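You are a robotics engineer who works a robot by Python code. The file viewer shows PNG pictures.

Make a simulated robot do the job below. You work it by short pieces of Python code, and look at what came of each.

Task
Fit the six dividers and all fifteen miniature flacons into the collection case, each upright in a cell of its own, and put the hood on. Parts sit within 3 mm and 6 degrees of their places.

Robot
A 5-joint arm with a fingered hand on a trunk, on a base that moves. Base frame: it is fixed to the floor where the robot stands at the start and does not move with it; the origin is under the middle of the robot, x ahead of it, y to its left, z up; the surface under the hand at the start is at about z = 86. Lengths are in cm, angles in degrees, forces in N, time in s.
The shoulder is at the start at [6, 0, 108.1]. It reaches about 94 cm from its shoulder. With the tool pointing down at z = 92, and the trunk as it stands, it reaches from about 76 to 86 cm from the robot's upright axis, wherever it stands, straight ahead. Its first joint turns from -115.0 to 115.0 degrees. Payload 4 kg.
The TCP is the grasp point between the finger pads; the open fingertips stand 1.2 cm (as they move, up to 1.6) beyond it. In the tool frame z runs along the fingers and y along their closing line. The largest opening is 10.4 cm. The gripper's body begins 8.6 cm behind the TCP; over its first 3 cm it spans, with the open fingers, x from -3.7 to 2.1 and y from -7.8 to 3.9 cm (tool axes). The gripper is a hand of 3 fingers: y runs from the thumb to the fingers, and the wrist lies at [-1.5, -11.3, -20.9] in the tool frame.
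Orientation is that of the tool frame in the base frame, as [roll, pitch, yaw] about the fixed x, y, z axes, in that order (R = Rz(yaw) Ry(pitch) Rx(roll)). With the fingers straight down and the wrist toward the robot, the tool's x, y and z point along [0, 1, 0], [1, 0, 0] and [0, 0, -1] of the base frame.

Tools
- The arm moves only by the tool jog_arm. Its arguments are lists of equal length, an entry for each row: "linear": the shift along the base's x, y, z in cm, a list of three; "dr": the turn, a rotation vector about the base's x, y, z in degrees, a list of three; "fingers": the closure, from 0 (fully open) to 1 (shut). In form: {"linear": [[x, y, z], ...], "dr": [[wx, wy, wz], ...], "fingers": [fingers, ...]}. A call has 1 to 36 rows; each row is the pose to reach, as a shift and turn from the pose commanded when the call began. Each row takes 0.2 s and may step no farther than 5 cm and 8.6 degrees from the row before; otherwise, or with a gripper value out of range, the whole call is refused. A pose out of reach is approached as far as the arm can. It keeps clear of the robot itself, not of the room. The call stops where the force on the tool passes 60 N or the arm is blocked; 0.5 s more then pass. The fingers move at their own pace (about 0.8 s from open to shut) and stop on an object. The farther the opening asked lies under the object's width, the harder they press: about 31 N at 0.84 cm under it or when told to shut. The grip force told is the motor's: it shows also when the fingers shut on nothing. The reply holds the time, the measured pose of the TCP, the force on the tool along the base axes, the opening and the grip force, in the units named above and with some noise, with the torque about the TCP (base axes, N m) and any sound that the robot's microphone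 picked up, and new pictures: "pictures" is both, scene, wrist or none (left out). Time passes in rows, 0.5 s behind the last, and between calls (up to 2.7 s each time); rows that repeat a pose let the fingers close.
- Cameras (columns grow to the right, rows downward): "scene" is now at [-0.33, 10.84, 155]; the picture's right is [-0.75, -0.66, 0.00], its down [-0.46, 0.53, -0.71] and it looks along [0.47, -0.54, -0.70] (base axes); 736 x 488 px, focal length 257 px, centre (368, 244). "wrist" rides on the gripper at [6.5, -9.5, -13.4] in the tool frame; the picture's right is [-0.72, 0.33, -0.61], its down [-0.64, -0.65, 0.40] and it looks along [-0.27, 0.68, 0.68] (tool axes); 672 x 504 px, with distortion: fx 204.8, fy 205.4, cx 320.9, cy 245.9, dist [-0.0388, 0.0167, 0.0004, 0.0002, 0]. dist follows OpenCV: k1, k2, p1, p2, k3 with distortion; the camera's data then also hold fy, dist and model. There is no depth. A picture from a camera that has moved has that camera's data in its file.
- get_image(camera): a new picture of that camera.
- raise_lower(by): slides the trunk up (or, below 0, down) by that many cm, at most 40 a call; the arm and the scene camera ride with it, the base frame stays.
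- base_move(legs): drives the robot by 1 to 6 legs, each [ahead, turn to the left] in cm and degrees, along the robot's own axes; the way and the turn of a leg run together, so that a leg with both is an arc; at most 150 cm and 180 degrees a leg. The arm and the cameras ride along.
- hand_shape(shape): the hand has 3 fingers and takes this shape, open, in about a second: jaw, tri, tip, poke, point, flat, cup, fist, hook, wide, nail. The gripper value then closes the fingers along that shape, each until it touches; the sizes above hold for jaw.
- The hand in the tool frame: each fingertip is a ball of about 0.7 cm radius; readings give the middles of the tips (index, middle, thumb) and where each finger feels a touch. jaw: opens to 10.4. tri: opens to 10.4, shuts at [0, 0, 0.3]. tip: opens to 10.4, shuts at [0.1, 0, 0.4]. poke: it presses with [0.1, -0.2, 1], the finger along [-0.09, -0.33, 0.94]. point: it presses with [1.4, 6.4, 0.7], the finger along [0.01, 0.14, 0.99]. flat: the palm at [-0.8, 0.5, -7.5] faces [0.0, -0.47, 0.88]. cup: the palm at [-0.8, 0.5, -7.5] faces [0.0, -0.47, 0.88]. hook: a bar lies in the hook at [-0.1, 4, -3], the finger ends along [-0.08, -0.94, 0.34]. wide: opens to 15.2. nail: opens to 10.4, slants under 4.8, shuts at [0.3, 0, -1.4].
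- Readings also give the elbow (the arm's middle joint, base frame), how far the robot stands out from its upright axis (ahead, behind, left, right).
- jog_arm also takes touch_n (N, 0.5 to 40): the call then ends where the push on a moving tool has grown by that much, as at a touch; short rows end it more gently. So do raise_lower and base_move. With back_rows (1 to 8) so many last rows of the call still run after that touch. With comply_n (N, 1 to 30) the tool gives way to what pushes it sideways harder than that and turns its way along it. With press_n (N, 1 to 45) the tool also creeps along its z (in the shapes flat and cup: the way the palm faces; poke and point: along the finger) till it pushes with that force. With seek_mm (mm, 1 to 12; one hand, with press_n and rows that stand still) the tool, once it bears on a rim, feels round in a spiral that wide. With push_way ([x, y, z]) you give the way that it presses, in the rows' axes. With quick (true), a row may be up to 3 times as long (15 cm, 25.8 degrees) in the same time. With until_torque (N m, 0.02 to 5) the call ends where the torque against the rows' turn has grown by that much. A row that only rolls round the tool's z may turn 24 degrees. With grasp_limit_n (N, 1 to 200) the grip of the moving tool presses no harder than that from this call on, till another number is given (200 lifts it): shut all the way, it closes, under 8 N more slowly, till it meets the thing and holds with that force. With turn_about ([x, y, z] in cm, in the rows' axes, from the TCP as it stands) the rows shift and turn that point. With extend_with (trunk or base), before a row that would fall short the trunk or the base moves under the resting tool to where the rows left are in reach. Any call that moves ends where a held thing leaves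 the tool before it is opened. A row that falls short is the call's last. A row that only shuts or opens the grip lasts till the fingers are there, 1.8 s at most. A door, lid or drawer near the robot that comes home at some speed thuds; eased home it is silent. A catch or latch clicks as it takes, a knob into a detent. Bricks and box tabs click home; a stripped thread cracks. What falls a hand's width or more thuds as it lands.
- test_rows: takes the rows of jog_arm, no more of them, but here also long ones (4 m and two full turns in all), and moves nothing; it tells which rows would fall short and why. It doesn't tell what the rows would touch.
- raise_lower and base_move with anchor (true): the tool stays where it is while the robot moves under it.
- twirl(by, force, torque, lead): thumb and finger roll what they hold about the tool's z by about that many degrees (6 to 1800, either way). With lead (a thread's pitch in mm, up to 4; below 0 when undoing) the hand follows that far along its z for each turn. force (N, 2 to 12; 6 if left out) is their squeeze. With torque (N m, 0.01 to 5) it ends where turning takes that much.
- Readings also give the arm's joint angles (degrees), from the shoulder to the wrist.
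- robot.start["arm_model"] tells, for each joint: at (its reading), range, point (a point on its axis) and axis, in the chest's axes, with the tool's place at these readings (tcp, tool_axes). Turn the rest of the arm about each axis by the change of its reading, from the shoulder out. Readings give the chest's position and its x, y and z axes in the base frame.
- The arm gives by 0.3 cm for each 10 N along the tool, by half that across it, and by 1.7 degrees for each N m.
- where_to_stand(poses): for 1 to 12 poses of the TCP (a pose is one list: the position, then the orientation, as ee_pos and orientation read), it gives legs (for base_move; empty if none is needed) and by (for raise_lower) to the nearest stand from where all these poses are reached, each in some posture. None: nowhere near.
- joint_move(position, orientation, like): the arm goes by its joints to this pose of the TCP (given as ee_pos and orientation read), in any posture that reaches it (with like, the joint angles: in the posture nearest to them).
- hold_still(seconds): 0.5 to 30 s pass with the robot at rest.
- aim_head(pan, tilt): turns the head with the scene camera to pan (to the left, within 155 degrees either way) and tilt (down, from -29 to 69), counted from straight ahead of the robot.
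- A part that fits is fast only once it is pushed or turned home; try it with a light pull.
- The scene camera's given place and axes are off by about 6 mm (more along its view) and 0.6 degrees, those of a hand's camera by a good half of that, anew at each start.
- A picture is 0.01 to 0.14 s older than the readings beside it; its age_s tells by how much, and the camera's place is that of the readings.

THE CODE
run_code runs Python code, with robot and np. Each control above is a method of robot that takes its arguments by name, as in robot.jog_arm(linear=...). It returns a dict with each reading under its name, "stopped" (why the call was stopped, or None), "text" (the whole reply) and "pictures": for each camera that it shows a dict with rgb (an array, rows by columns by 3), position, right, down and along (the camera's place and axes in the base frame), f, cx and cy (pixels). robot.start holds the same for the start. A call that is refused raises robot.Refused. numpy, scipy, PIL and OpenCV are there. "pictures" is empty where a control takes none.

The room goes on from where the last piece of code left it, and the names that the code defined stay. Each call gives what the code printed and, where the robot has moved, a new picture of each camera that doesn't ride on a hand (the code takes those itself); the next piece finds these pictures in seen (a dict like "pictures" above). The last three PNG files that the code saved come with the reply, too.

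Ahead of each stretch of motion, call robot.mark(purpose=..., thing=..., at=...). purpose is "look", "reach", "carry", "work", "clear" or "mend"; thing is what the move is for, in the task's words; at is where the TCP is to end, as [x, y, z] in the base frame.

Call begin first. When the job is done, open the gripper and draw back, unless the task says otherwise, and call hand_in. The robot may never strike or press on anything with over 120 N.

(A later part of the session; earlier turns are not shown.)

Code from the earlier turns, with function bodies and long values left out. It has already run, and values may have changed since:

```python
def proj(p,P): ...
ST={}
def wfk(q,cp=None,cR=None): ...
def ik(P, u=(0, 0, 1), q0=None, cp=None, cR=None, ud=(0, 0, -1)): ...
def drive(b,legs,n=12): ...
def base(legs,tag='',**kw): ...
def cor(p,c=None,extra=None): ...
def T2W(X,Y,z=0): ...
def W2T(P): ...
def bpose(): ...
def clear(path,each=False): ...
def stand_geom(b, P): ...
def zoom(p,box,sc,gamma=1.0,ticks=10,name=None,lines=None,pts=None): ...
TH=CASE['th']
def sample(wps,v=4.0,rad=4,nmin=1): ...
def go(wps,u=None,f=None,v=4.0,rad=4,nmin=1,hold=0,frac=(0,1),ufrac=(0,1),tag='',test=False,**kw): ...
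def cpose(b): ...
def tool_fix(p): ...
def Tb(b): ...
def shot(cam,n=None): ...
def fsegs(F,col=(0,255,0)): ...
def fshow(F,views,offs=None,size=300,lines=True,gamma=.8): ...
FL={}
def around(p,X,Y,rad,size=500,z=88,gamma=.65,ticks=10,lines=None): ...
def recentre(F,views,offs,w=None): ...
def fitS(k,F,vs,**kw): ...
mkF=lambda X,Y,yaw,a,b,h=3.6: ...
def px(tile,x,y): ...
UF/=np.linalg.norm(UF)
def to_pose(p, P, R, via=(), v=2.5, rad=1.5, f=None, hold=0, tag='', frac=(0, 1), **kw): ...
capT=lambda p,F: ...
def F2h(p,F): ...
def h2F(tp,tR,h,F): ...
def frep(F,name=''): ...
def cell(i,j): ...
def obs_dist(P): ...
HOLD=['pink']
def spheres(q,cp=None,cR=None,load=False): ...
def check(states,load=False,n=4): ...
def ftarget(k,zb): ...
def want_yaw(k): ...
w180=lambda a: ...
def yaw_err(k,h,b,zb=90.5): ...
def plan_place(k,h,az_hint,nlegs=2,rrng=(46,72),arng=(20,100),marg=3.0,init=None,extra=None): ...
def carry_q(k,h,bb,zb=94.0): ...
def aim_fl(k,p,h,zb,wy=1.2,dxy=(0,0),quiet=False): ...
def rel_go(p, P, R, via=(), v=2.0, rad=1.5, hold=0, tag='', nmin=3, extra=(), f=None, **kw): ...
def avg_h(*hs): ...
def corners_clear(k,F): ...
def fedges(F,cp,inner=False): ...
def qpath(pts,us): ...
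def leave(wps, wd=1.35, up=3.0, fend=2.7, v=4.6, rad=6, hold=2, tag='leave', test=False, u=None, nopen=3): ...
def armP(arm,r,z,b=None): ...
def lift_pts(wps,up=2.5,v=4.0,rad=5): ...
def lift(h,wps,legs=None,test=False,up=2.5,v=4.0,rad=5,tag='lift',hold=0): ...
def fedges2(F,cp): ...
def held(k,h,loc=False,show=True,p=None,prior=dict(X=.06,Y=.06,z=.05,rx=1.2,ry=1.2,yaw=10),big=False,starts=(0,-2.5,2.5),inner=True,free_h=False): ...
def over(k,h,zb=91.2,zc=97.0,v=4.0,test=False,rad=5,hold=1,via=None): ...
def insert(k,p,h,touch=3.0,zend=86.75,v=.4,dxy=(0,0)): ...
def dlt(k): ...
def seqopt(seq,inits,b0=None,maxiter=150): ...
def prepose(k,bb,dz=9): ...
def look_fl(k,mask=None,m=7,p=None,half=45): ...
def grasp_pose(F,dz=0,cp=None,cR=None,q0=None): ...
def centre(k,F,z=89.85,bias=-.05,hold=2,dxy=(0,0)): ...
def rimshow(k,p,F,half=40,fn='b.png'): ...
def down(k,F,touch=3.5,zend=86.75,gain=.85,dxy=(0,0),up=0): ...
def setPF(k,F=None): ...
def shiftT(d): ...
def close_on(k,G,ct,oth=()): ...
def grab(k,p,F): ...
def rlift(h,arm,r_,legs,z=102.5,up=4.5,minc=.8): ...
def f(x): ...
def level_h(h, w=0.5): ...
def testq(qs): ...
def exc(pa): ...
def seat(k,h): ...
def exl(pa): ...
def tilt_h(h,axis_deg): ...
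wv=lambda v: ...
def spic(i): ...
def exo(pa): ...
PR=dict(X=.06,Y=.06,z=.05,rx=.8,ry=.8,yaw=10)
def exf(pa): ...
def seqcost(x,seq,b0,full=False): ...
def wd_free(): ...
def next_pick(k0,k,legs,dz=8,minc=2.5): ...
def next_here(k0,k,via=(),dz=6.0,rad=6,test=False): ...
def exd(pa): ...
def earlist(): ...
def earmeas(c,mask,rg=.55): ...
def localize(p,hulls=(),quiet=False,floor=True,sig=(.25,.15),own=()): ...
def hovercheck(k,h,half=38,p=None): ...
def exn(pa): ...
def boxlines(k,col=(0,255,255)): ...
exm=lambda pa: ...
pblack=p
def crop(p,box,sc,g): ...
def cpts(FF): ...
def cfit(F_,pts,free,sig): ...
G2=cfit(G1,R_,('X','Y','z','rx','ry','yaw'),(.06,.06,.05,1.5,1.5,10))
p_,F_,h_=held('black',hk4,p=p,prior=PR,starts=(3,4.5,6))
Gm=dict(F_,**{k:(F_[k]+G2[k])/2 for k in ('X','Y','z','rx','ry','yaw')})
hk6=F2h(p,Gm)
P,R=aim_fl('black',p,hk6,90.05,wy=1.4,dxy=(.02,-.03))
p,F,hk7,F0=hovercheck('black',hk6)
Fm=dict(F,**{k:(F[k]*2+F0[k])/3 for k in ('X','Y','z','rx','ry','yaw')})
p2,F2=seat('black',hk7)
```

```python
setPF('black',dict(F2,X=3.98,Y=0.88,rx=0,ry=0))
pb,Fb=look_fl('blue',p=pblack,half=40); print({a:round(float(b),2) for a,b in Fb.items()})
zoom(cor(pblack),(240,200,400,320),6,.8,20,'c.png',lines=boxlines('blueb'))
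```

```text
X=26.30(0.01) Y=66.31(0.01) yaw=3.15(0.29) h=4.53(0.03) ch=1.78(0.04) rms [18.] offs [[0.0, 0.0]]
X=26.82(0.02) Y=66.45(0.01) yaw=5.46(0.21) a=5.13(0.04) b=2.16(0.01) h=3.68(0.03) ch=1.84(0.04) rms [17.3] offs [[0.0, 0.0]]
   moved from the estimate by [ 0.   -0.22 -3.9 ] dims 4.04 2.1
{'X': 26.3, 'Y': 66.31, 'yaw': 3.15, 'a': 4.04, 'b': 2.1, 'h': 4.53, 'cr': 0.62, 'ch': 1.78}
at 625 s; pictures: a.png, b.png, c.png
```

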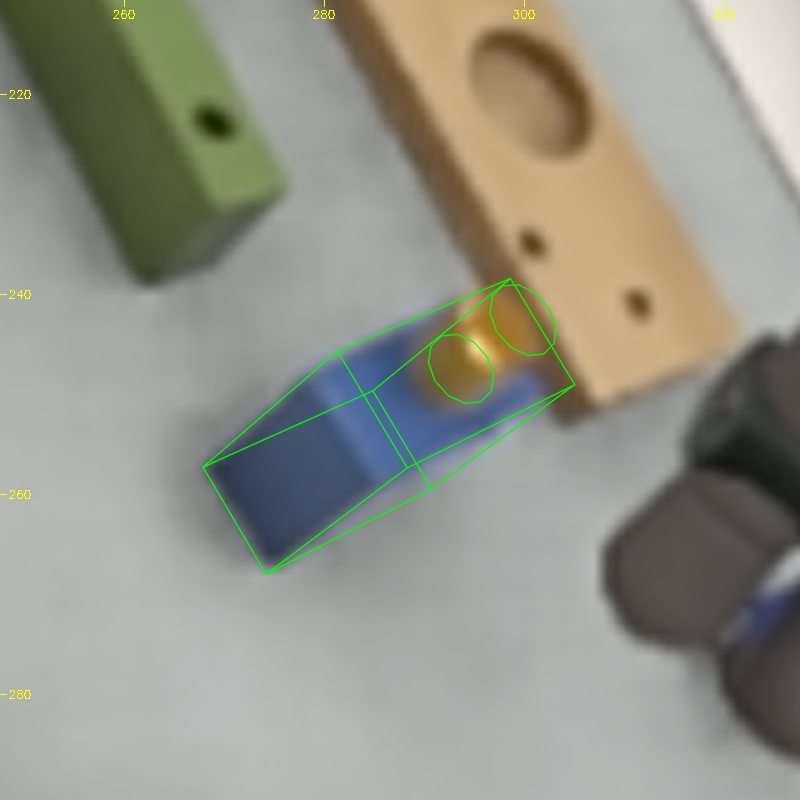

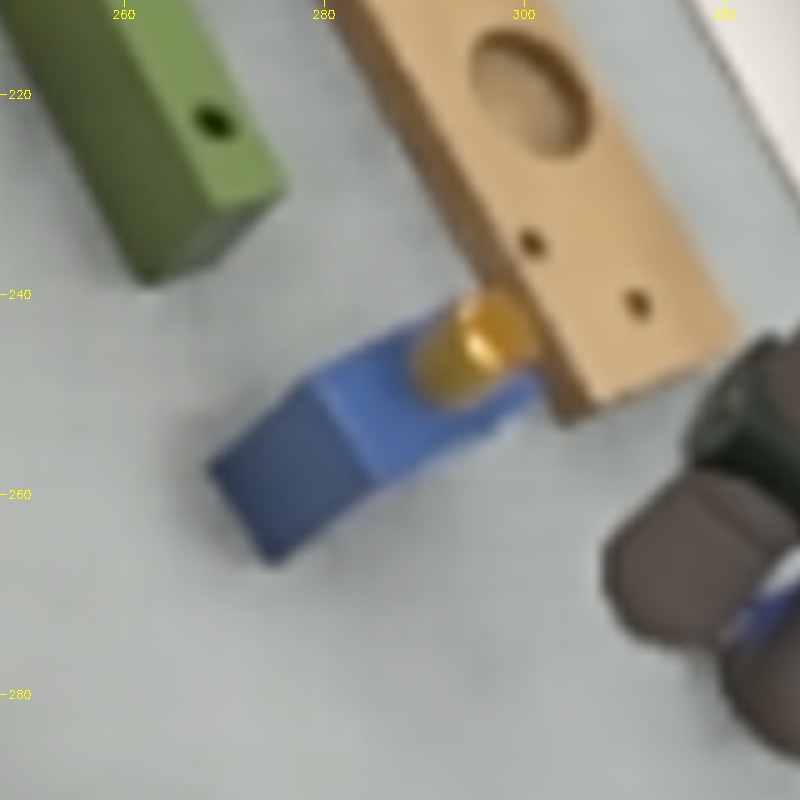

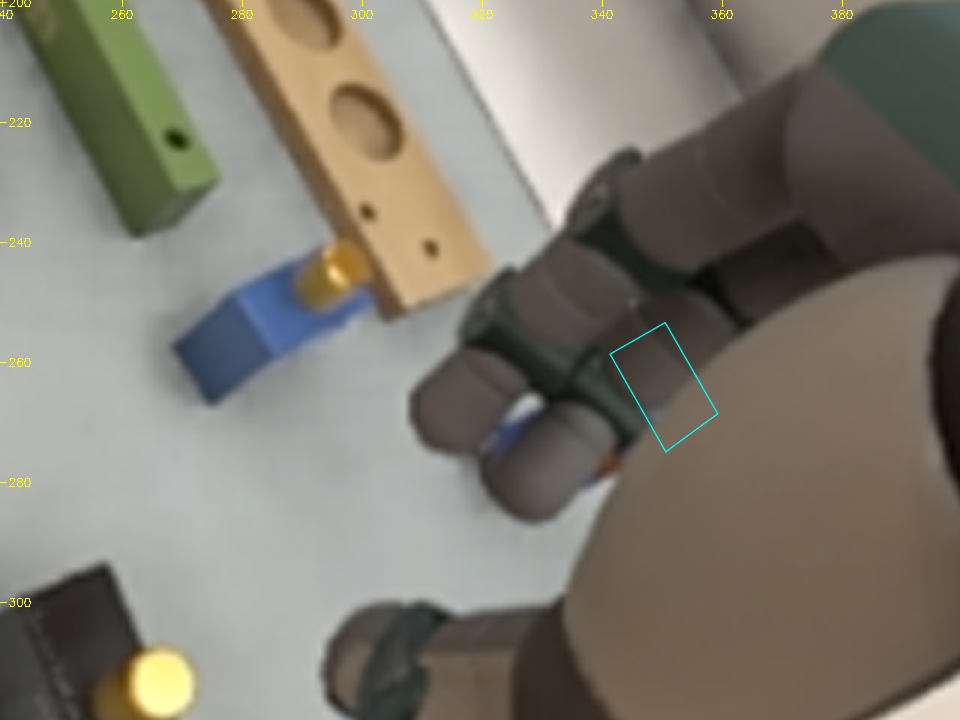

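```python
FL['blue']=dict(FL['blue'],X=26.35,Y=66.42,yaw=6.0)
Pb=T2W(26.35,66.42,90)
for az in (14,18,22,25,28,32,36):
    for rr in (74,77,79):
        a=np.radians(az+TH)+np.arcsin(1.51/rr); S=Pb[:2]-rr*np.array([np.cos(a),np.sin(a)]); hd=az+TH-97
        b_=np.array([S[0]-6*np.cos(np.radians(hd)),S[1]-6*np.sin(np.radians(hd)),hd])
        qs=[grasp_pose(FL['blue'],dz,*cpose(b_)) for dz in (9,4,0)]
        ck=[c_ for c_ in check([(q_[2],b_) for q_ in qs],n=5) if c_[0] not in('blue','black')][:3]
        print(az,rr,Tb(b_).round(0),'ik',round(max(q_[3] for q_ in qs),2),qs[0][2].round(0),{k:v for k,v in clear(b_[None],True).items() if v<10},ck)
```

```text
14 74 [-46.  53. -83.] ik 0.0 [-97.  47.  64.  30.  -0.] {} [('frames1', 2.7), ('frames2', 4.7), ('blueb', 5.0)]
14 77 [-49.  52. -83.] ik 0.0 [-97.  54.  51.  36.  -0.] {} [('frames1', 2.7), ('frames2', 4.7), ('blueb', 5.0)]
14 79 [-51.  52. -83.] ik 0.0 [-97.  60.  40.  41.  -0.] {} [('frames1', 2.7), ('frames2', 4.7), ('blueb', 5.0)]
18 74 [-45.  48. -79.] ik 0.0 [-97.  47.  64.  30.  -0.] {} [('frames1', 2.5), ('frames2', 4.5), ('blueb', 5.0)]
18 77 [-48.  47. -79.] ik 0.0 [-97.  54.  51.  36.  -0.] {} [('frames1', 2.5), ('frames2', 4.5), ('blueb', 5.0)]
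18 79 [-49.  46. -79.] ik 0.0 [-97.  60.  40.  41.  -0.] {} [('frames1', 2.5), ('frames2', 4.5), ('blueb', 5.0)]
22 74 [-43.  43. -75.] ik 0.0 [-97.  47.  64.  30.  -0.] {} [('frames1', 2.3), ('frames2', 4.4), ('blueb', 4.9)]
22 77 [-46.  42. -75.] ik 0.0 [-97.  54.  51.  36.  -0.] {} [('frames1', 2.3), ('frames2', 4.4), ('blueb', 4.9)]
22 79 [-48.  41. -75.] ik 0.0 [-97.  60.  40.  41.  -0.] {} [('frames1', 2.3), ('frames2', 4.4), ('blueb', 4.9)]
25 74 [-42.  39. -72.] ik 0.0 [-97.  47.  64.  30.  -0.] {'table': 9.6} [('frames1', 2.2), ('frames2', 4.3), ('blueb', 4.9)]
25 77 [-45.  38. -72.] ik 0.0 [-97.  54.  51.  36.  -0.] {} [('frames1', 2.2), ('frames2', 4.3), ('blueb', 4.9)]
25 79 [-46.  37. -72.] ik 0.0 [-97.  60.  40.  41.  -0.] {} [('frames1', 2.2), ('frames2', 4.3), ('blueb', 4.9)]
28 74 [-40.  36. -69.] ik 0.0 [-97.  47.  64.  30.  -0.] {'table': 7.4} [('frames1', 2.1), ('frames2', 4.2), ('blueb', 4.9)]
28 77 [-43.  35. -69.] ik 0.0 [-97.  54.  51.  36.  -0.] {} [('frames1', 2.1), ('frames2', 4.2), ('blueb', 4.9)]
28 79 [-45.  34. -69.] ik 0.0 [-97.  60.  40.  41.  -0.] {} [('frames1', 2.1), ('frames2', 4.2), ('blueb', 4.9)]
32 74 [-38.  31. -65.] ik 0.0 [-97.  47.  64.  30.  -0.] {'table': 4.3} [('frames1', 2.0), ('frames2', 4.2), ('blueb', 4.9)]
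32 77 [-41.  30. -65.] ik 0.0 [-97.  54.  51.  36.  -0.] {'table': 6.8} [('frames1', 2.0), ('frames2', 4.2), ('blueb', 4.9)]
32 79 [-42.  29. -65.] ik 0.0 [-97.  60.  40.  41.  -0.] {'table': 8.5} [('frames1', 2.0), ('frames2', 4.2), ('blueb', 4.9)]
36 74 [-36.  27. -61.] ik 0.0 [-97.  47.  64.  30.  -0.] {'table': 1.0} [('frames1', 2.1), ('frames2', 4.2), ('blueb', 4.9)]
36 77 [-38.  25. -61.] ik 0.0 [-97.  54.  51.  36.  -0.] {'table': 3.4} [('frames1', 2.1), ('frames2', 4.2), ('blueb', 4.9)]
36 79 [-40.  24. -61.] ik 0.0 [-97.  60.  40.  41.  -0.] {'table': 5.0} [('frames1', 2.1), ('frames2', 4.2), ('blueb', 4.9)]
at 625 s; pictures: none, as the robot has not moved
```

```python
inits=[[[-35,-10],[-30,0],[60,-5],[40,45],[40,45]],[[-20,-25],[-45,15],[70,-10],[45,60],[30,35]]]
x=seqopt([('blue',dlt('blue'),2,3,(20,26))],inits)
legs=x[:2].round(1).tolist(); pa=drive(bpose(),legs,14); bb=pa[-1]
for dz in (9,11,13):
    q,Pp=prepose('blue',bb,dz); print(W2T(Pp).round(1),check([(q,x_) for x_ in pa]))
print([W2T(wfk(q,*cpose(b_))[0]).round(0).tolist() for b_ in pa[::3]]); print(clear(pa,True))
```

```text
cost 6.595585057852166
blue pick az 20 r 75 arm 97 [[-22.4, -39.5], [-50.0, 24.7]] [-45.  45. -77.]
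blue place az 104 r 64 arm 97 [[49.0, -23.5], [47.9, 69.9], [42.2, 37.5]] [ 15. -53.   7.]
at the stand [ 26.2  66.5 100.4] [-97.1  49.1  59.3  32.2  -0. ] 0.0
[ 21.9  12.7 100.4] [('sheetfoot', -3.2), ('sheetA', -2.5), ('frames1', 6.2), ('hood', 6.3)]
at the stand [ 26.2  66.5 102.4] [-97.1  48.2  57.7  34.8  -0. ] 0.0
[ 21.9  12.7 102.4] [('sheetfoot', -2.2), ('sheetA', -1.6), ('frames1', 7.9), ('hood', 8.3)]
at the stand [ 26.2  66.5 104.4] [-97.1  47.5  55.7  37.5  -0. ] 0.0
[ 21.9  12.7 104.4] [('sheetfoot', -1.2), ('sheetA', -0.6), ('sheetB', 9.1), ('frames1', 9.7)]
[[23.0, 11.0, 104.0], [26.0, 5.0, 104.0], [28.0, -0.0, 104.0], [29.0, -7.0, 104.0], [29.0, -13.0, 104.0], [31.0, -3.0, 104.0], [32.0, 14.0, 104.0], [32.0, 32.0, 104.0], [30.0, 49.0, 104.0], [26.0, 67.0, 104.0]]
{'legR': 4.7, 'legL': 28.3, 'legRR': 116.5, 'basket': 18.3, 'foot': 66.9, 'cab': 59.4, 'tier': 57.8, 'table': 9.7}
at 625 s; pictures: none, as the robot has not moved
```

```python
for rr in (56,60,64):
    Pp=armP(96.5,rr,101.5); q,e=ik(Pp,UF,ST['q']); print(rr,W2T(Pp).round(1),q.round(1),check([(q,x_) for x_ in pa]),'ends',W2T(wfk(q,*cpose(bb))[0]).round(1))
```

```text
56 [  6.5   1.3 101.5] [-96.5  16.8 110.7  13.3   0. ] [('frames1', 2.1), ('frames2', 4.6), ('frames3', 7.5), ('case', 7.7)] ends [  8.5  59.5 101.5]
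60 [  9.8   3.6 101.5] [-96.5  22.6 102.   16.1   0. ] [('frames1', 1.4), ('frames2', 4.0), ('frames3', 7.1), ('case', 8.5)] ends [ 12.2  60.8 101.5]
64 [ 13.1   5.8 101.5] [-96.5  28.6  92.6  19.5   0. ] [('frames1', 3.1), ('frames2', 5.5), ('sheetA', 7.5), ('sheetfoot', 7.8)] ends [ 16.   62.1 101.5]
at 625 s; pictures: none, as the robot has not moved
```

```python
for aa,rr in ((91,62),(91,64),(93,65),(88,62)):
    Pp=armP(aa,rr,101.5); q,e=ik(Pp,UF,ST['q']); print(aa,rr,W2T(Pp).round(1),q.round(1),check([(q,x_) for x_ in pa]),'ends',W2T(wfk(q,*cpose(bb))[0]).round(1))
```

```text
91 62 [ 14.7  -0.3 101.5] [-91.   25.6  97.4  17.7   0. ] [('frames1', 7.5), ('sheetA', 8.8), ('sheetfoot', 9.2), ('frames2', 9.6)] ends [ 16.   55.8 101.5]
91 64 [ 16.5   0.7 101.5] [-91.   28.6  92.6  19.5   0. ] [('sheetA', 7.0), ('sheetfoot', 7.2), ('frames1', 7.4), ('hood', 9.9)] ends [ 17.9  56.3 101.5]
93 65 [ 16.2   3.1 101.5] [-93.   30.2  90.1  20.5   0. ] [('sheetA', 6.3), ('sheetfoot', 6.4), ('frames1', 6.5), ('frames2', 8.9)] ends [ 18.2  58.7 101.5]
88 62 [ 16.3  -3.1 101.5] [-88.   25.6  97.4  17.7   0. ] [('sheetA', 8.6), ('sheetfoot', 9.1), ('frames1', 9.4), ('hood', 11.0)] ends [ 16.7  52.6 101.5]
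at 625 s; pictures: none, as the robot has not moved
```

```python
Pp=armP(91,63,101.5)
robot.mark(purpose='clear',thing='black flacon',at=Pp.round(1).tolist())
r=leave([Pp],hold=0,wd=1.65); HOLD[0]=None
ps=shot('scene'); c=cor(ps); u,v=np.ravel(proj(c,T2W(0,0,89)[None]))[:2].astype(int); zoom(c,(u-60,v-55,u+60,v+55),7,.9,20,'c.png')
pw_black=shot('wrist')
if not r['stopped']:
    robot.mark(purpose='reach',thing='blue flacon',at=T2W(26.35,66.42,91.3).round(1).tolist())
    r=base(legs,'to blue'); print(Tb(bpose()),W2T(ST['p']))
    P,R,q,e=grasp_pose(FL['blue'],7); print(q,e,stand_geom(bpose(),P))
    pts,t=sample([ST['p'],P+[0,0,2.5],P],3.5,3,1); print(check([(q_,None) for q_ in qpath(pts,[UF]*len(pts))]))
```

```text
rows 12 [('case', 6.7), ('hood', 13.5), ('sheetA', 15.1), ('sheetfoot', 21.0)]
STOP: None time_s 628.5 | ee_pos [33.98, -57.14, 101.56] | orientation [177.5, 0.1, 111.8] | wrist_force [0.4, -0.2, -0.2] | ft_torque [0.03, -0.02, -0.04] | width 2.64 | grip_force 0.1 | joint angles [-90.9, 26.8, 0.0, 95.6, 0.0, 18.1, -0.1] | robot x, y, heading [-26.03, -76.28, -69.3] | chest position [-25.94, -76.3, 109.13]
  >> joints allow a turn about the tool's z of: [0.0, 0.0]
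STOP: None time_s 633.4 | ee_pos [44.31, -5.38, 101.59] | orientation [177.5, 0.0, 94.4] | wrist_force [0.7, 0.6, 0.0] | ft_torque [0.0, -0.01, 0.01] | width 2.64 | grip_force 0.0 | joint angles [-90.9, 26.8, 0.0, 95.6, 0.0, 18.1, -0.1] | robot x, y, heading [-18.54, -5.38, -86.6] | chest position [-18.62, -5.67, 109.24]
[-42.84  44.97 -79.73] [ 19.61  52.72 101.59]
[-100.53   46.6    67.4    26.71   -0.09] 1.2715443719198141e-05 (np.float64(13.995225554112375), np.float64(73.33054630802641), np.float64(100.53254193131073))
[('frames1', 4.6), ('blue', 5.6), ('blueb', 8.2), ('sheetA', 8.3)]
at 633 s; pictures: scene, c.png
```

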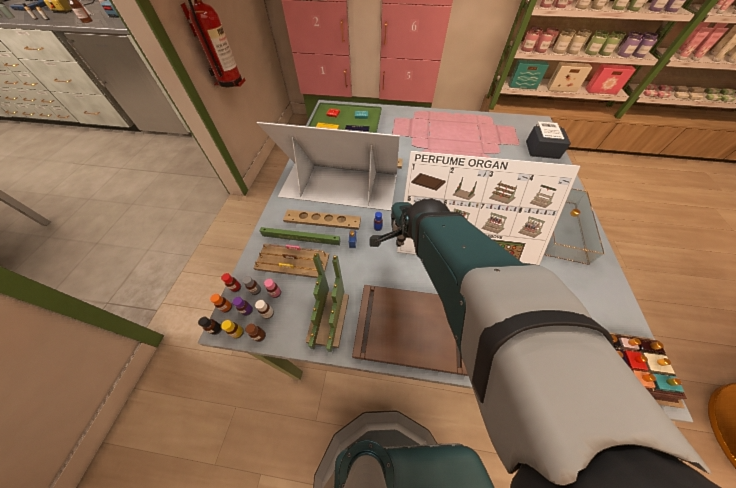

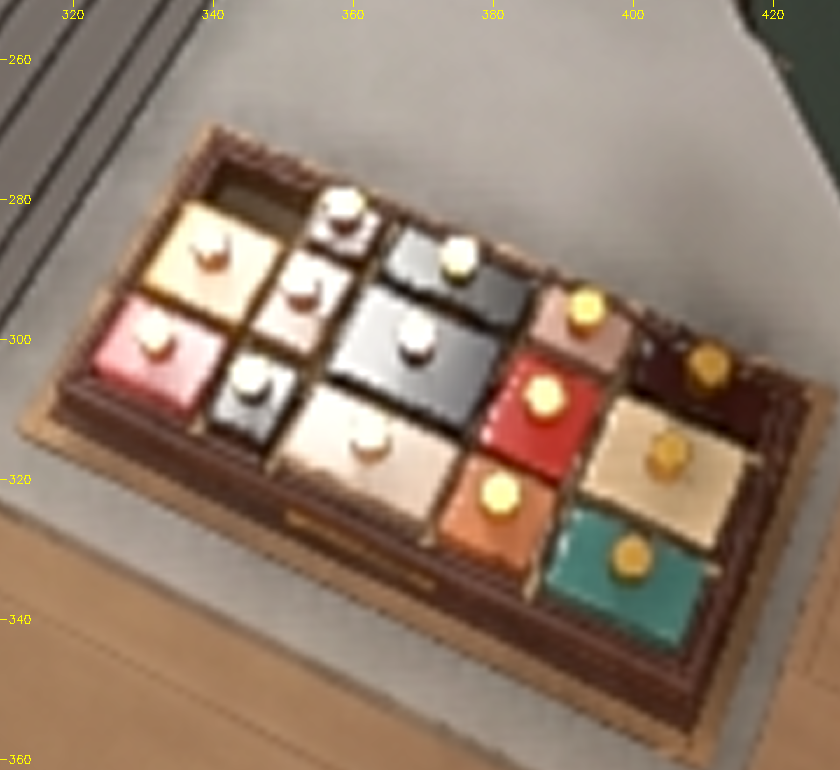

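```python
qs=qpath(pts,[UF]*len(pts))+[] if isinstance(qpath(pts,[UF]*len(pts)),list) else list(qpath(pts,[UF]*len(pts)))
qs+= [grasp_pose(FL['blue'],dz)[2] for dz in (4,2,0)]+[grasp_pose(dict(FL['blue'],Y=67.2),0)[2]]
print(np.round(qs,1)); print(testq(qs)); print(check([(q_,None) for q_ in qs]))
pw=shot('wrist'); zoom(cor(pw),(0,0,672,504),1.5,.8,50,'c.png',lines=sum([boxlines(k) for k in ('frames1','frames2','blueb')],[])+fsegs(FL['blue']))
```

```text
[[ -91.6   27.9   93.8   19.    -0.1]
 [ -93.6   30.8   89.4   20.5   -0.1]
 [ -95.6   34.2   84.    22.5   -0.1]
 [ -97.6   38.    77.9   24.8   -0.1]
 [ -99.4   42.1   71.1   27.5   -0.1]
 [-100.5   46.    66.9   27.9   -0.1]
 [-100.5   46.6   67.4   26.7   -0.1]
 [-100.5   48.7   68.8   23.3   -0.1]
 [-100.5   50.2   69.4   21.1   -0.1]
 [-100.5   51.9   69.8   19.    -0.1]
 [-101.1   52.4   68.8   19.5   -0.1]]
every row is in reach
fingertips at the last pose, as now bent (base frame): [[54.3, 9.4, 91.0], [54.8, 7.8, 91.0], [50.7, 7.8, 91.0]]
[('blue', -1.4), ('frames1', 2.3), ('frames2', 4.4), ('blueb', 4.9)]
at 633 s; pictures: scene, c.png
```

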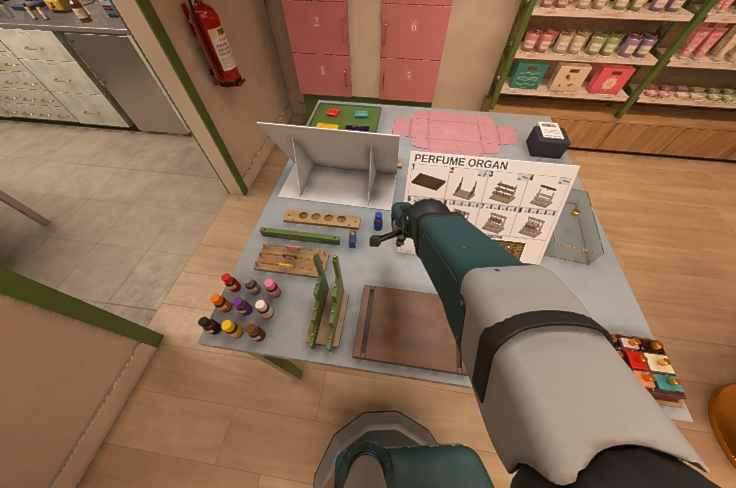

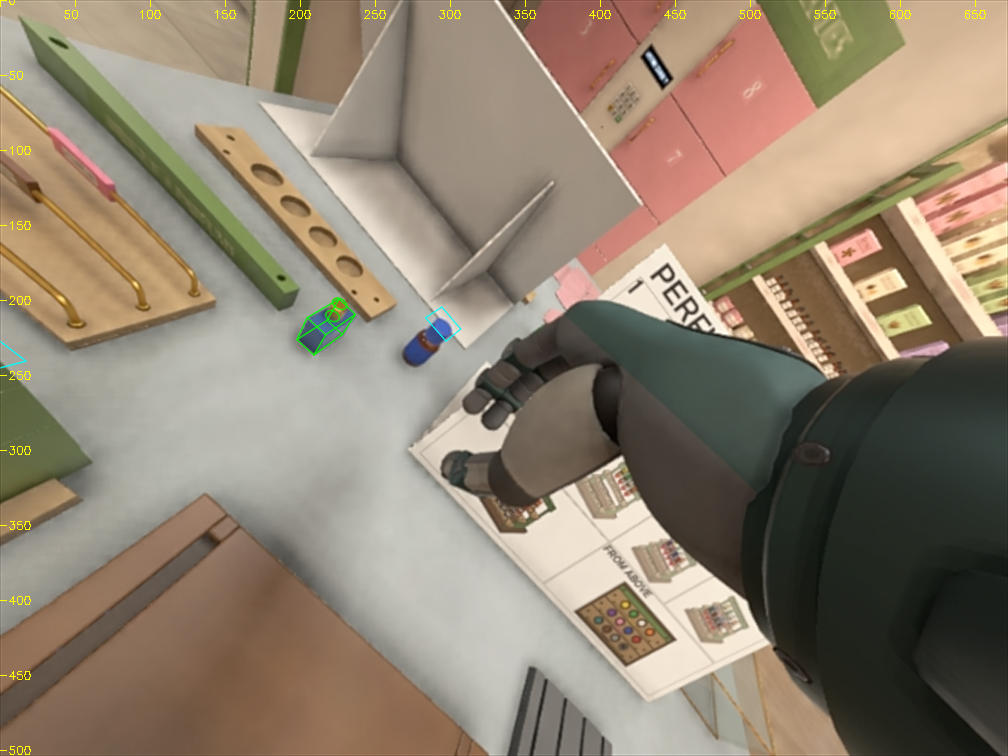

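```python
r=go([P+[0,0,2.5],P],u=UF,v=3.5,rad=3,hold=2,tag='over blue')
p,F=look_fl('blue'); print({a:round(float(b),2) for a,b in F.items()})
c=cor(p); zoom(c,(0,0,672,504),1.5,.8,50,'c.png',lines=sum([boxlines(k) for k in ('frames1','frames2','blueb')],[]))
```

```text
STOP: None time_s 635.3 | ee_pos [52.53, 7.6, 98.22] | orientation [177.9, -0.2, 103.9] | wrist_force [-0.4, 0.1, -0.3] | ft_torque [-0.04, 0.03, -0.02] | width 2.64 | grip_force 0.0 | joint angles [-100.6, 46.9, 0.0, 67.2, 0.0, 26.8, 0.3] | robot x, y, heading [-18.54, -5.38, -86.6] | chest position [-18.71, -5.71, 109.19]
  >> mean force: [0.19, -0.07, 0.08]
  >> joints allow a turn about the tool's z of: [0.0, 0.0]
   err [ 0.01  0.06 -0.16] [ 0.15  0.23 -0.16]
X=26.25(0.01) Y=66.49(0.00) yaw=5.71(0.18) h=3.85(0.02) ch=1.93(0.01) rms [12.8] offs [[0.0, 0.0]]
X=26.10(0.02) Y=66.53(0.01) yaw=6.73(0.21) a=3.72(0.02) b=2.06(0.01) h=4.32(0.04) ch=1.73(0.02) rms [12.3] offs [[0.0, 0.0]]
   moved from the estimate by [-0.1   0.07 -0.29] dims 4.04 2.1
{'X': 26.25, 'Y': 66.49, 'yaw': 5.71, 'a': 4.04, 'b': 2.1, 'h': 3.85, 'cr': 0.62, 'ch': 1.93}
at 635 s; pictures: scene, a.png, b.png, c.png
```

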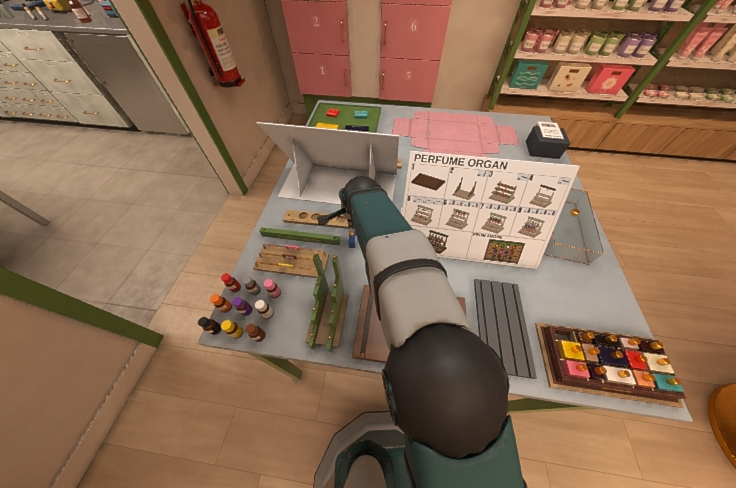

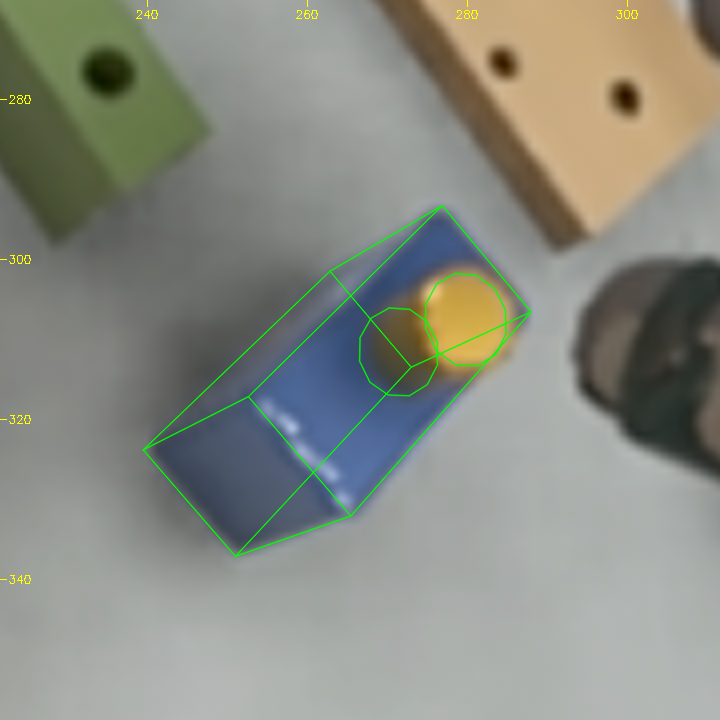

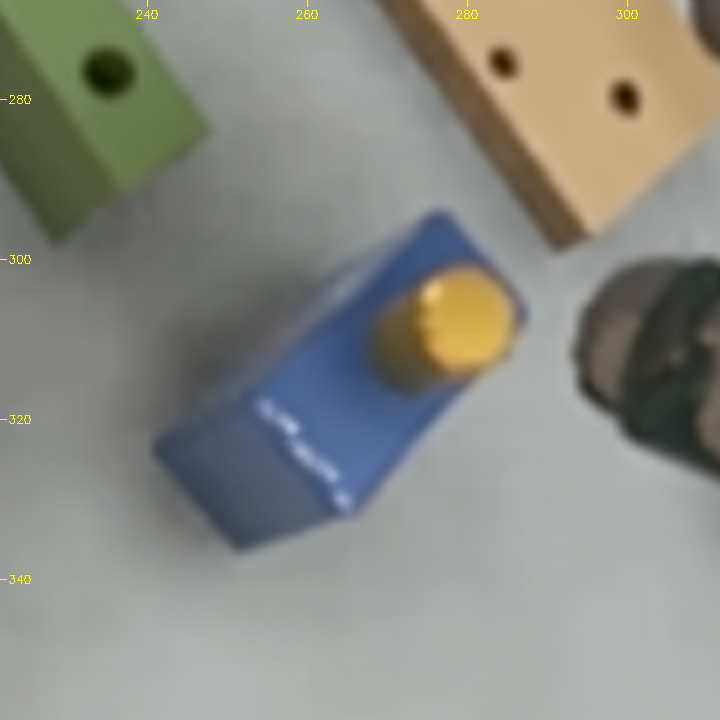

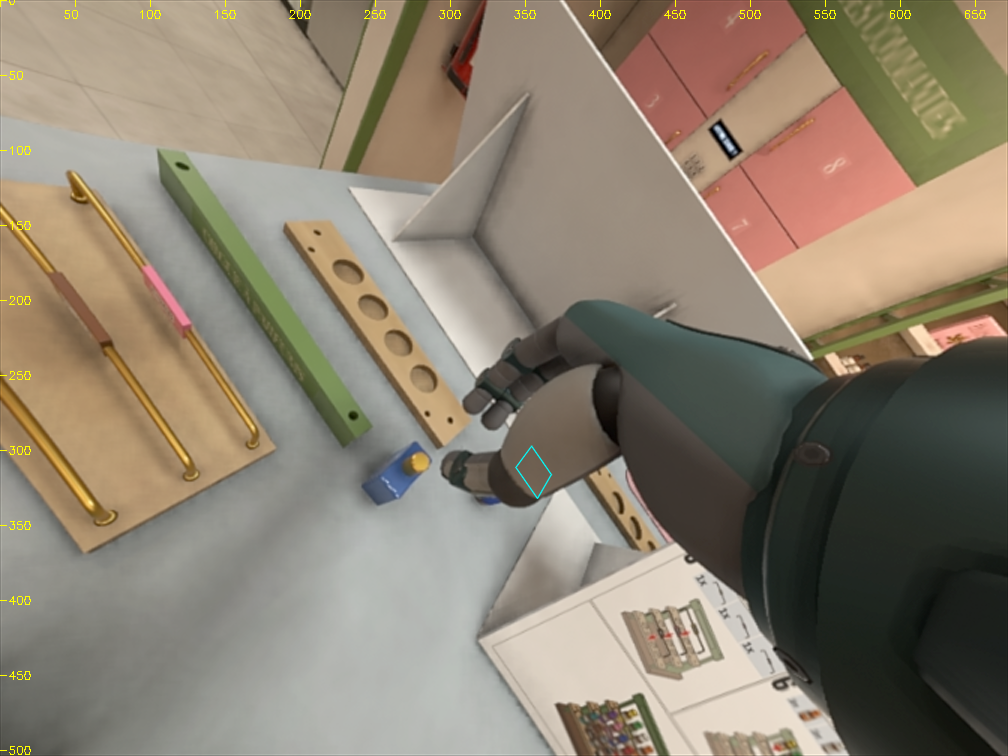

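```python
ps=shot('scene'); c=cor(ps); Cs,rs=spheres(ST['q'])
ln=boxlines('frames1')
t_=np.linspace(0,2*np.pi,25)
for j in (7,8):
    ring=Cs[j]+rs[j]*(np.cos(t_)[:,None]*np.array(ps['right'])+np.sin(t_)[:,None]*np.array(ps['down']))
    ln+=[(ring[i],ring[i+1],(0,255,0)) for i in range(24)]
print(ln[0],W2T(Cs[7:9]))
zoom(c,(290,180,400,290),8,.8,10,'c.png',lines=ln)
```

```text
(array([ 33.3,   8.8, 106.5]), array([ 35.89,   8.49, 106.5 ]), (0, 255, 255)) [[ 14.5   69.09 111.54]
 [ 15.66  65.78 113.72]]
at 635 s; pictures: c.png
```

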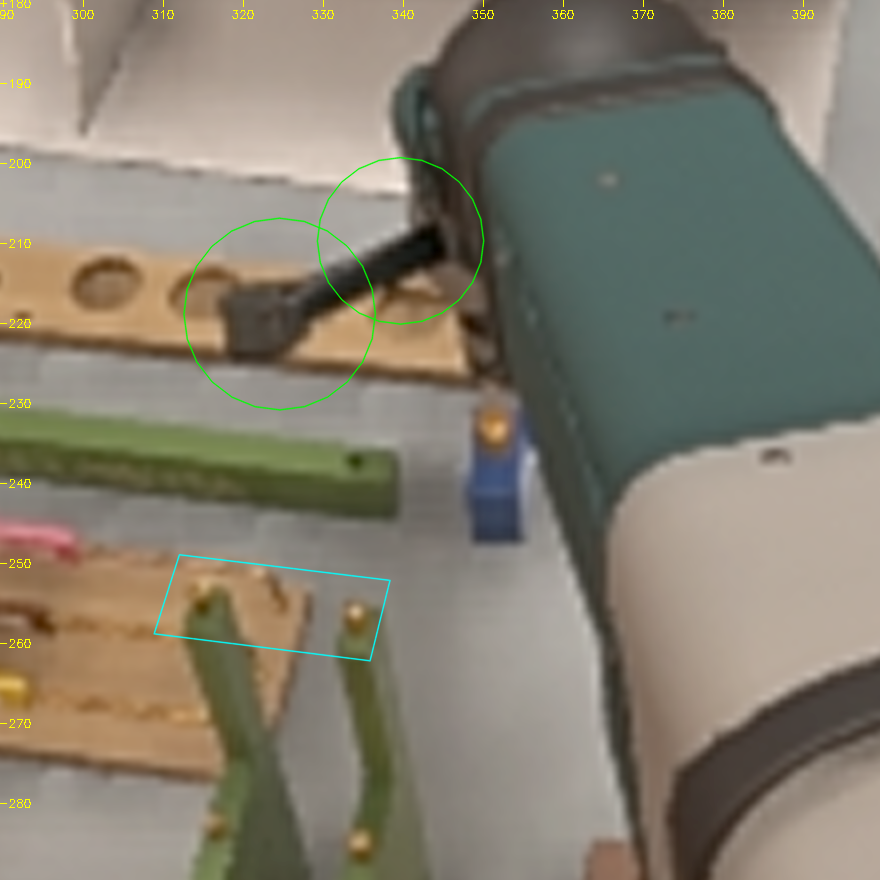

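```python
F=dict(F,h=3.88,ch=2.0,yaw=6.0)
hb=grab('blue',p,F); print(hb)
```

```text
STOP: None time_s 637.0 | ee_pos [52.44, 7.46, 91.5] | orientation [177.4, 0.0, 103.9] | wrist_force [-0.4, 0.7, -0.5] | ft_torque [-0.02, -0.01, 0.0] | width 2.64 | grip_force 0.0 | joint angles [-100.4, 51.4, 0.0, 70.4, 0.0, 18.5, 0.0] | robot x, y, heading [-18.54, -5.38, -86.6] | chest position [-18.7, -5.71, 109.19]
  >> mean force: [-0.03, 0.25, 0.12]
  >> joints allow a turn about the tool's z of: [0.0, 0.0]
X=26.55(0.01) Y=66.42(0.00) yaw=5.68(0.20) rms [6.6] offs [[0.0, 0.0]]
cap top in tool [-0.08  0.25 -0.27]
STOP: None time_s 638.9 | ee_pos [52.71, 7.56, 91.54] | orientation [177.4, -0.1, 103.9] | wrist_force [-1.0, 0.3, 0.1] | ft_torque [0.02, -0.02, -0.01] | width 0.39 | grip_force 6.5 | joint angles [-100.4, 51.8, 0.0, 69.8, 0.0, 18.8, 0.1] | robot x, y, heading [-18.54, -5.38, -86.6] | chest position [-18.72, -5.71, 109.19]
  >> mean force: [0.02, -0.15, -0.22]
  >> touch: [[0.4, 0.58, 0.5], [-0.57, 0.39, 0.3], [-0.06, -0.57, 0.3]]
  >> joints allow a turn about the tool's z of: [0.0, 0.0]
[[0.69, 0.99, 0.5], [-1.17, 0.84, 0.42], [0.03, -1.1, 0.31]]
X=26.37(0.01) Y=66.37(0.00) yaw=10.01(0.18) rms [7.3] offs [[0.0, 0.0]]
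cap top in tool [-0.12  0.11 -0.45]
(array([-0.12, -0.16,  5.42]), array([[-0.18,  0.98, -0.  ],
       [ 0.98,  0.18,  0.05],
       [ 0.04,  0.01, -1.  ]]))
at 639 s; pictures: scene, b.png, a.png
```

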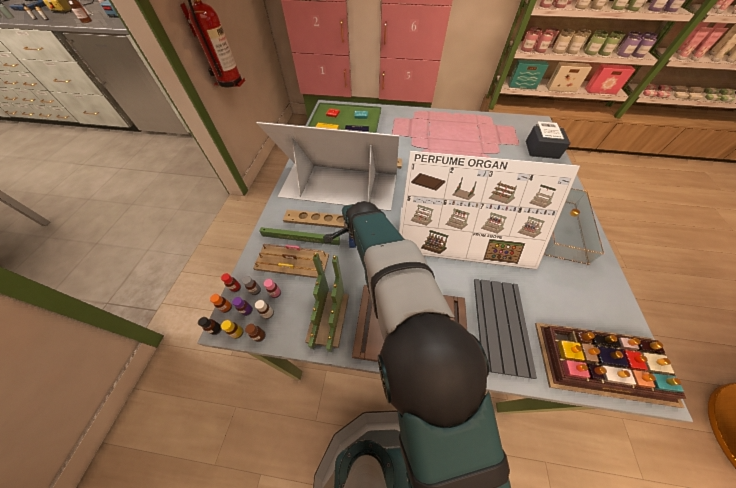

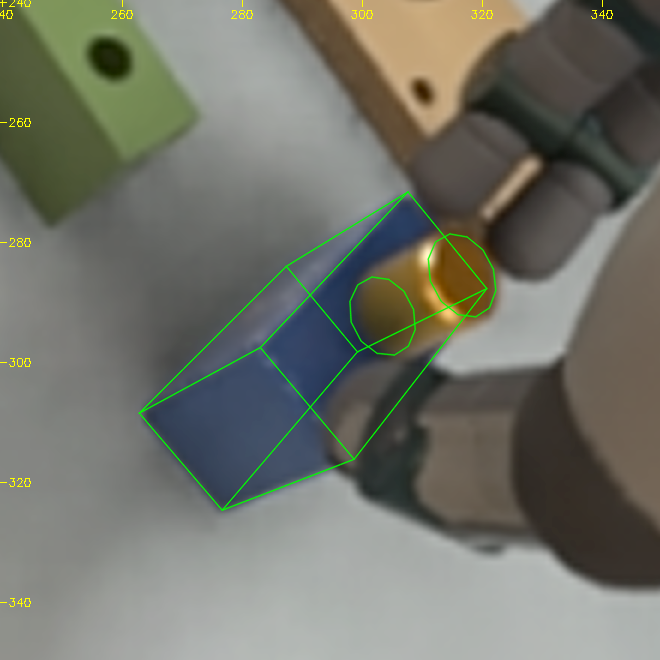

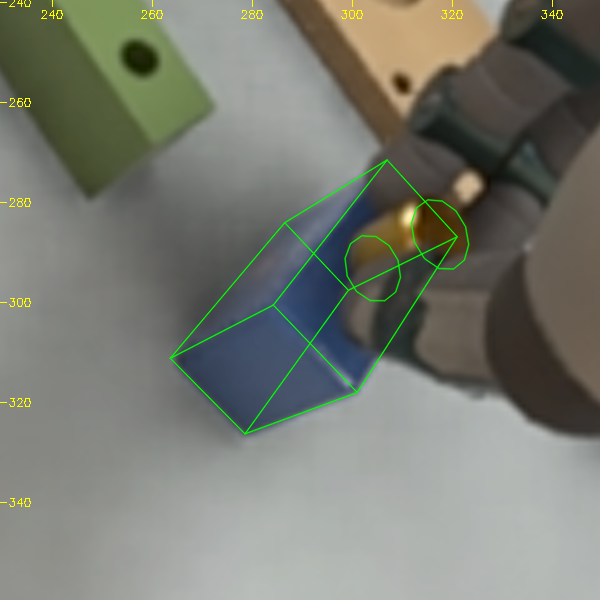

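```python
legs,bb=plan_place('blue',hb,101,3,(50,70),(20,95),4.5,init=x[2:5])
g_=stand_geom(bb,ftarget('blue',90))
for aa,rr in ((88,60),(85,56),(90,g_[1])):
    lift(hb,[ST['p']+[0,0,9],armP(aa,rr,103)],legs,up=5,test=True)
```

```text
legs [[46.72, -22.95], [48.4, 69.37], [39.72, 38.74]] end [ 11.  -53.    5.4] az 100.5 r 63.4 arm 95.0 yaw err -0.00 ik 0.00 {'legR': 4.5, 'table': 8.7}
  arm as it is: [('sheetA', -4.5), ('hood', -4.0), ('sheetfoot', -2.2), ('blueb', 0.8)] ends at [-4.6 17.8 91.5]
rows 12 [('frames1', 3.0), ('blueb', 4.7), ('sheetA', 5.8), ('frames2', 7.7)] end [ 17.3  49.1 103. ] [-88.   21.4 101.4  17.6  -0. ]
  drive [('case', 5.2), ('sheetA', 7.6), ('hood', 8.9), ('sheetfoot', 9.9)] ends [ 11.8   7.3 103. ]
rows 13 [('frames1', 3.0), ('blueb', 4.7), ('sheetA', 6.3), ('frames2', 7.7)] end [ 13.7  45.7 103. ] [-85.   15.4 110.   15.   -0. ]
  drive [('case', 5.3), ('sheetA', 11.0), ('hood', 11.8), ('sheetfoot', 13.9)] ends [ 15.    3.5 103. ]
rows 11 [('frames1', 3.0), ('blueb', 4.7), ('sheetA', 5.0), ('frames2', 7.7)] end [ 20.2  51.8 103. ] [-90.   26.5  93.5  20.4  -0. ]
  drive [('sheetA', 4.7), ('case', 4.8), ('hood', 6.4), ('sheetfoot', 6.6)] ends [  9.4  10.4 103. ]
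at 639 s; pictures: none, as the robot has not moved
```

```python
robot.mark(purpose="carry", thing="blue flacon", at=[float(v) for v in T2W(3.95,9.55,92.3).round(1)])
r=lift(hb,[ST['p']+[0,0,9],armP(89,59.5,103)],legs,up=5,hold=2)
out=held('blue',hb,starts=(0,-3,3,-6,6),free_h=True)
```

```text
rows 11 [('frames1', 3.0), ('blueb', 4.7), ('sheetA', 6.3), ('frames2', 7.7)] end [ 16.6  50.1 103. ] [-89.   20.6 102.5  17.3  -0. ]
  drive [('case', 4.8), ('sheetA', 8.0), ('hood', 9.2), ('sheetfoot', 10.4)] ends [ 10.8   6.7 103. ]
STOP: None time_s 641.7 | ee_pos [40.89, -7.47, 103.11] | orientation [177.8, 0.3, 92.8] | wrist_force [0.0, 0.4, -1.2] | ft_torque [-0.01, 0.0, -0.02] | width 0.29 | grip_force 7.8 | joint angles [-89.0, 20.4, 0.0, 102.6, 0.0, 17.8, -0.4] | robot x, y, heading [-18.54, -5.38, -86.6] | chest position [-18.72, -5.71, 109.19]
  >> mean force: [-0.17, -0.19, -0.6]
  >> touch: [[0.37, 0.56, 0.41], [-0.66, 0.42, 0.45], [-0.02, -0.59, 0.32]]
  >> joints allow a turn about the tool's z of: [0.0, 0.0]
blue 77/105 cap 16.53 50.16 bottom [16.34 49.95 97.64] yaw -2.0 tilt X 2.2 Y 2.5
   in hand: cap [-0.04  0.14 -0.5 ] axis [-1.81 -4.76] yaw 101.8 h 3.90 [np.float64(-2.0), np.float64(-2.0), np.float64(-2.0), np.float64(-2.0), np.float64(-1.9)]
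at 642 s; pictures: scene, a.png
```

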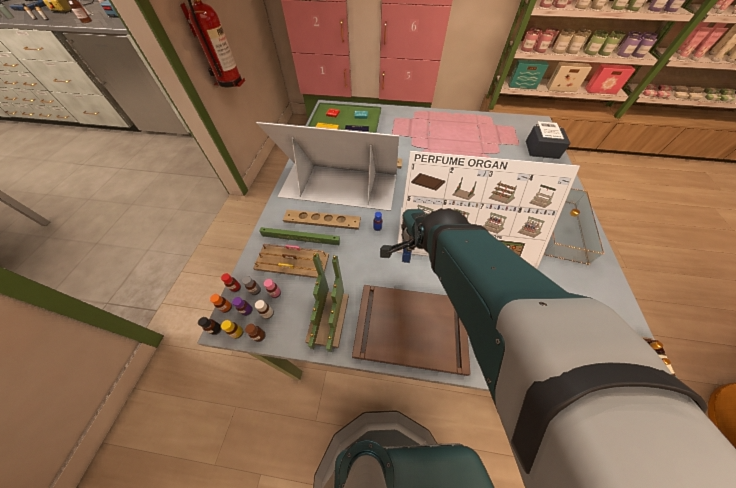

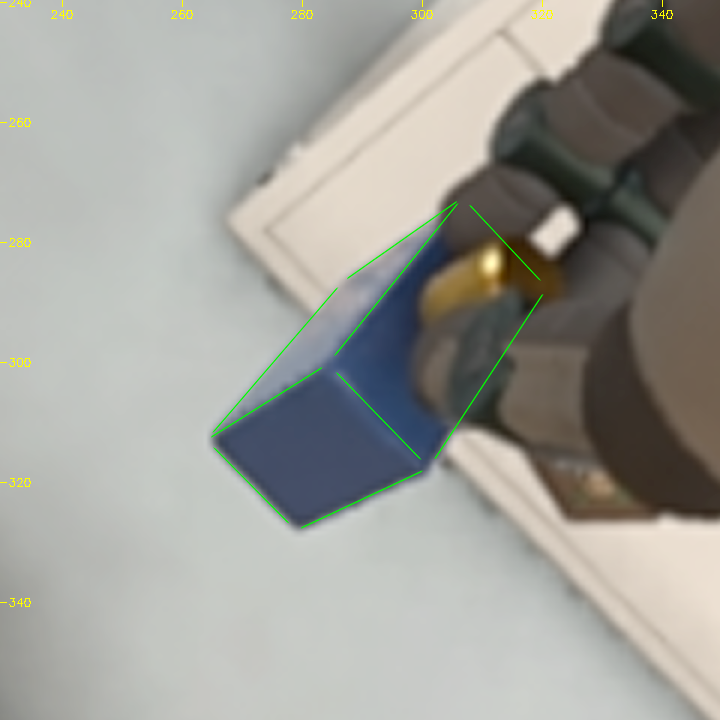

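```python
p,F,hb=out; hb1=level_h(hb,.4)
legs,bb=plan_place('blue',hb1,101,3,(50,70),(20,95),4.8,init=legs)
ck=check([(ST['q'],x_) for x_ in drive(bpose(),legs,14)],True); assert ck[0][1]>3
r=base(legs,'blue to case'); print(Tb(bpose()),W2T(ST['p']))
p,F,hb2=held('blue',hb,loc=True,big=True,prior=PR,starts=(0,-3,3,-6,6)); print(yaw_err('blue',level_h(hb2,.4),bpose()), stand_geom(bpose(),ftarget('blue',90)))
```

```text
legs [[46.3, -23.49], [73.91, 105.14], [16.52, 6.04]] end [ 12.9 -49.1   8. ] az 103.0 r 59.7 arm 95.0 yaw err 0.00 ik 0.00 {'legR': 4.8, 'table': 8.7}
  arm as it is: [('case', 4.7), ('sheetA', 8.3), ('hood', 9.7), ('sheetfoot', 10.7)] ends at [ 10.2  10.4 103. ]
STOP: None time_s 650.4 | ee_pos [31.25, -47.15, 103.07] | orientation [177.4, 0.3, 179.5] | wrist_force [0.1, -0.8, 0.5] | ft_torque [-0.01, -0.04, -0.02] | width 0.22 | grip_force 8.1 | joint angles [-89.0, 20.3, 0.0, 102.8, 0.0, 17.2, -0.4] | robot x, y, heading [26.2, -106.62, 0.2] | chest position [25.96, -106.56, 109.2]
  >> touch: [[0.33, 0.71, 0.44], [-0.63, 0.37, 0.4], [-0.01, -0.5, 0.42]]
  >> cut short: leg 2
[ 13.39 -49.92   6.98] [ 11.59   9.7  103.07]
loc: shift [-0.01  0.15 -0.03] rot [0.   0.14 0.01] score 61 [(38, 0.44), (24, 0.13), (3, 0.35)] ears [-0.   1.  -0.2] [(5, 7), (5, 4), (5, -2)]
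blue 66/93 cap 11.74 9.93 bottom [11.79  9.98 97.59] yaw 83.5 tilt X -0.6 Y -0.6
   in hand: cap [-0.11  0.08 -0.49] axis [-0.55 -2.2 ] yaw 102.9 h 3.88 [np.float64(82.9), np.float64(82.9), np.float64(83.0), np.float64(82.9), np.float64(83.5)]
(np.float64(0.07712432045104833), array([-96.37,  28.65, 103.15,   8.96,   0.52]), np.float64(4.2594389879148374e-14)) (np.float64(96.44485218448943), np.float64(60.72014552385544), np.float64(96.27869488969475))
at 650 s; pictures: scene, a.png
```

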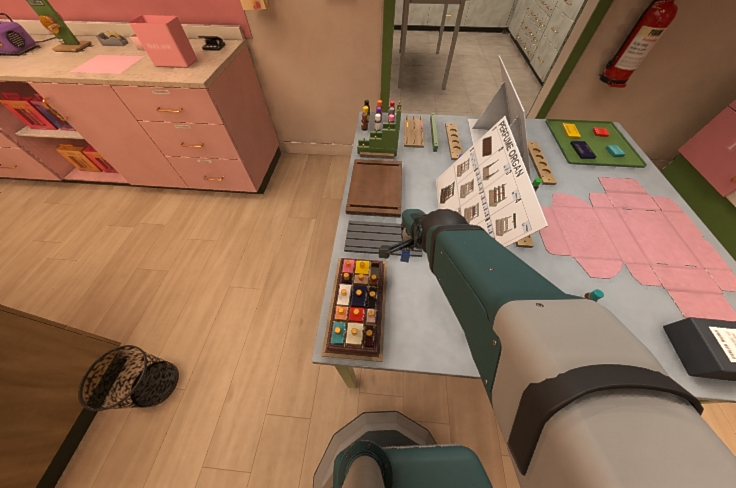

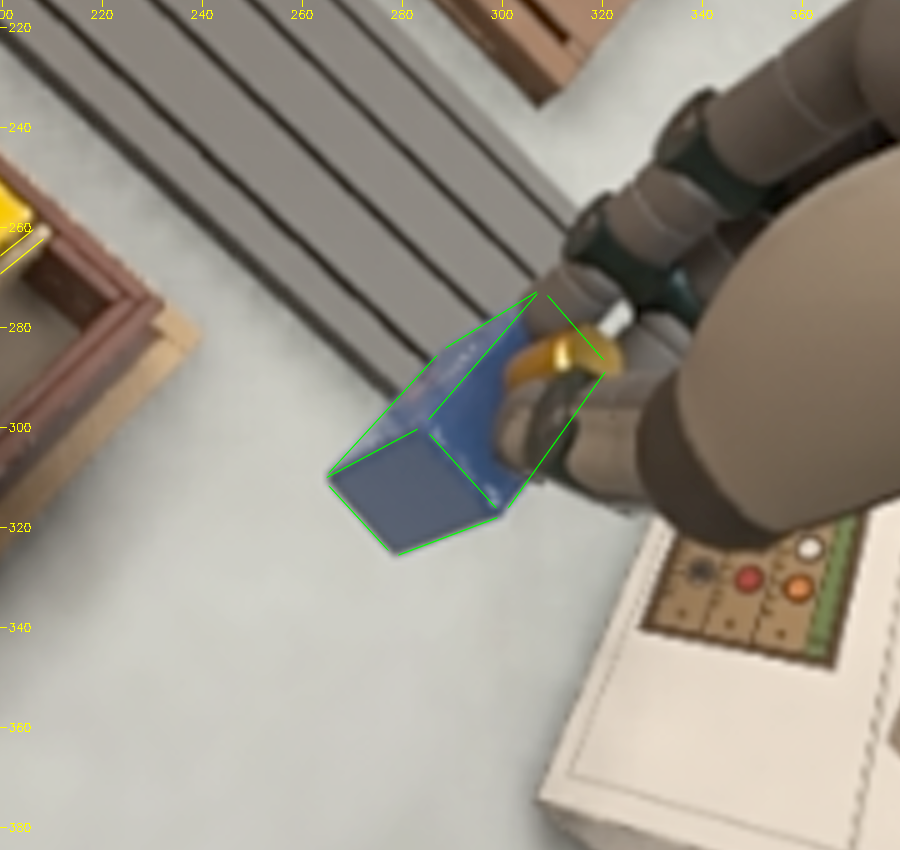

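```python
print(r['text']); print(r['fingertips'])
```

```text
time_s: 650.4
ee_pos: [31.25, -47.15, 103.07]
orientation: [177.4, 0.3, 179.5]
wrist_force: [0.1, -0.8, 0.5]
ft_torque: [-0.01, -0.04, -0.02]
width: 0.22
grip_force: 8.1
shape: jaw
fingertips: [[0.71, 1.03, 0.4], [-1.04, 0.64, 0.36], [0.03, -1.1, 0.31]]
touch: [[0.33, 0.71, 0.44], [-0.63, 0.37, 0.4], [-0.01, -0.5, 0.42]]
joint angles: [-89.0, 20.3, 0.0, 102.8, 0.0, 17.2, -0.4]
elbow: [32.23, -90.98, 139.77]
trunk travel left (down, up): [-60.5, 38.5]
robot x, y, heading: [26.2, -106.62, 0.2]
stands out: [28.6, 28.6, 64.0, 32.6]
chest position: [25.96, -106.56, 109.2]
chest axes: [[1.0, 0.0029, 0.0001], [-0.0029, 1.0, -0.0003], [-0.0001, 0.0003, 1.0]]
head pan, tilt: [87.9, 55.0]
cut short: leg 2
[[0.71, 1.03, 0.4], [-1.04, 0.64, 0.36], [0.03, -1.1, 0.31]]
at 650 s; pictures: none, as the robot has not moved
```

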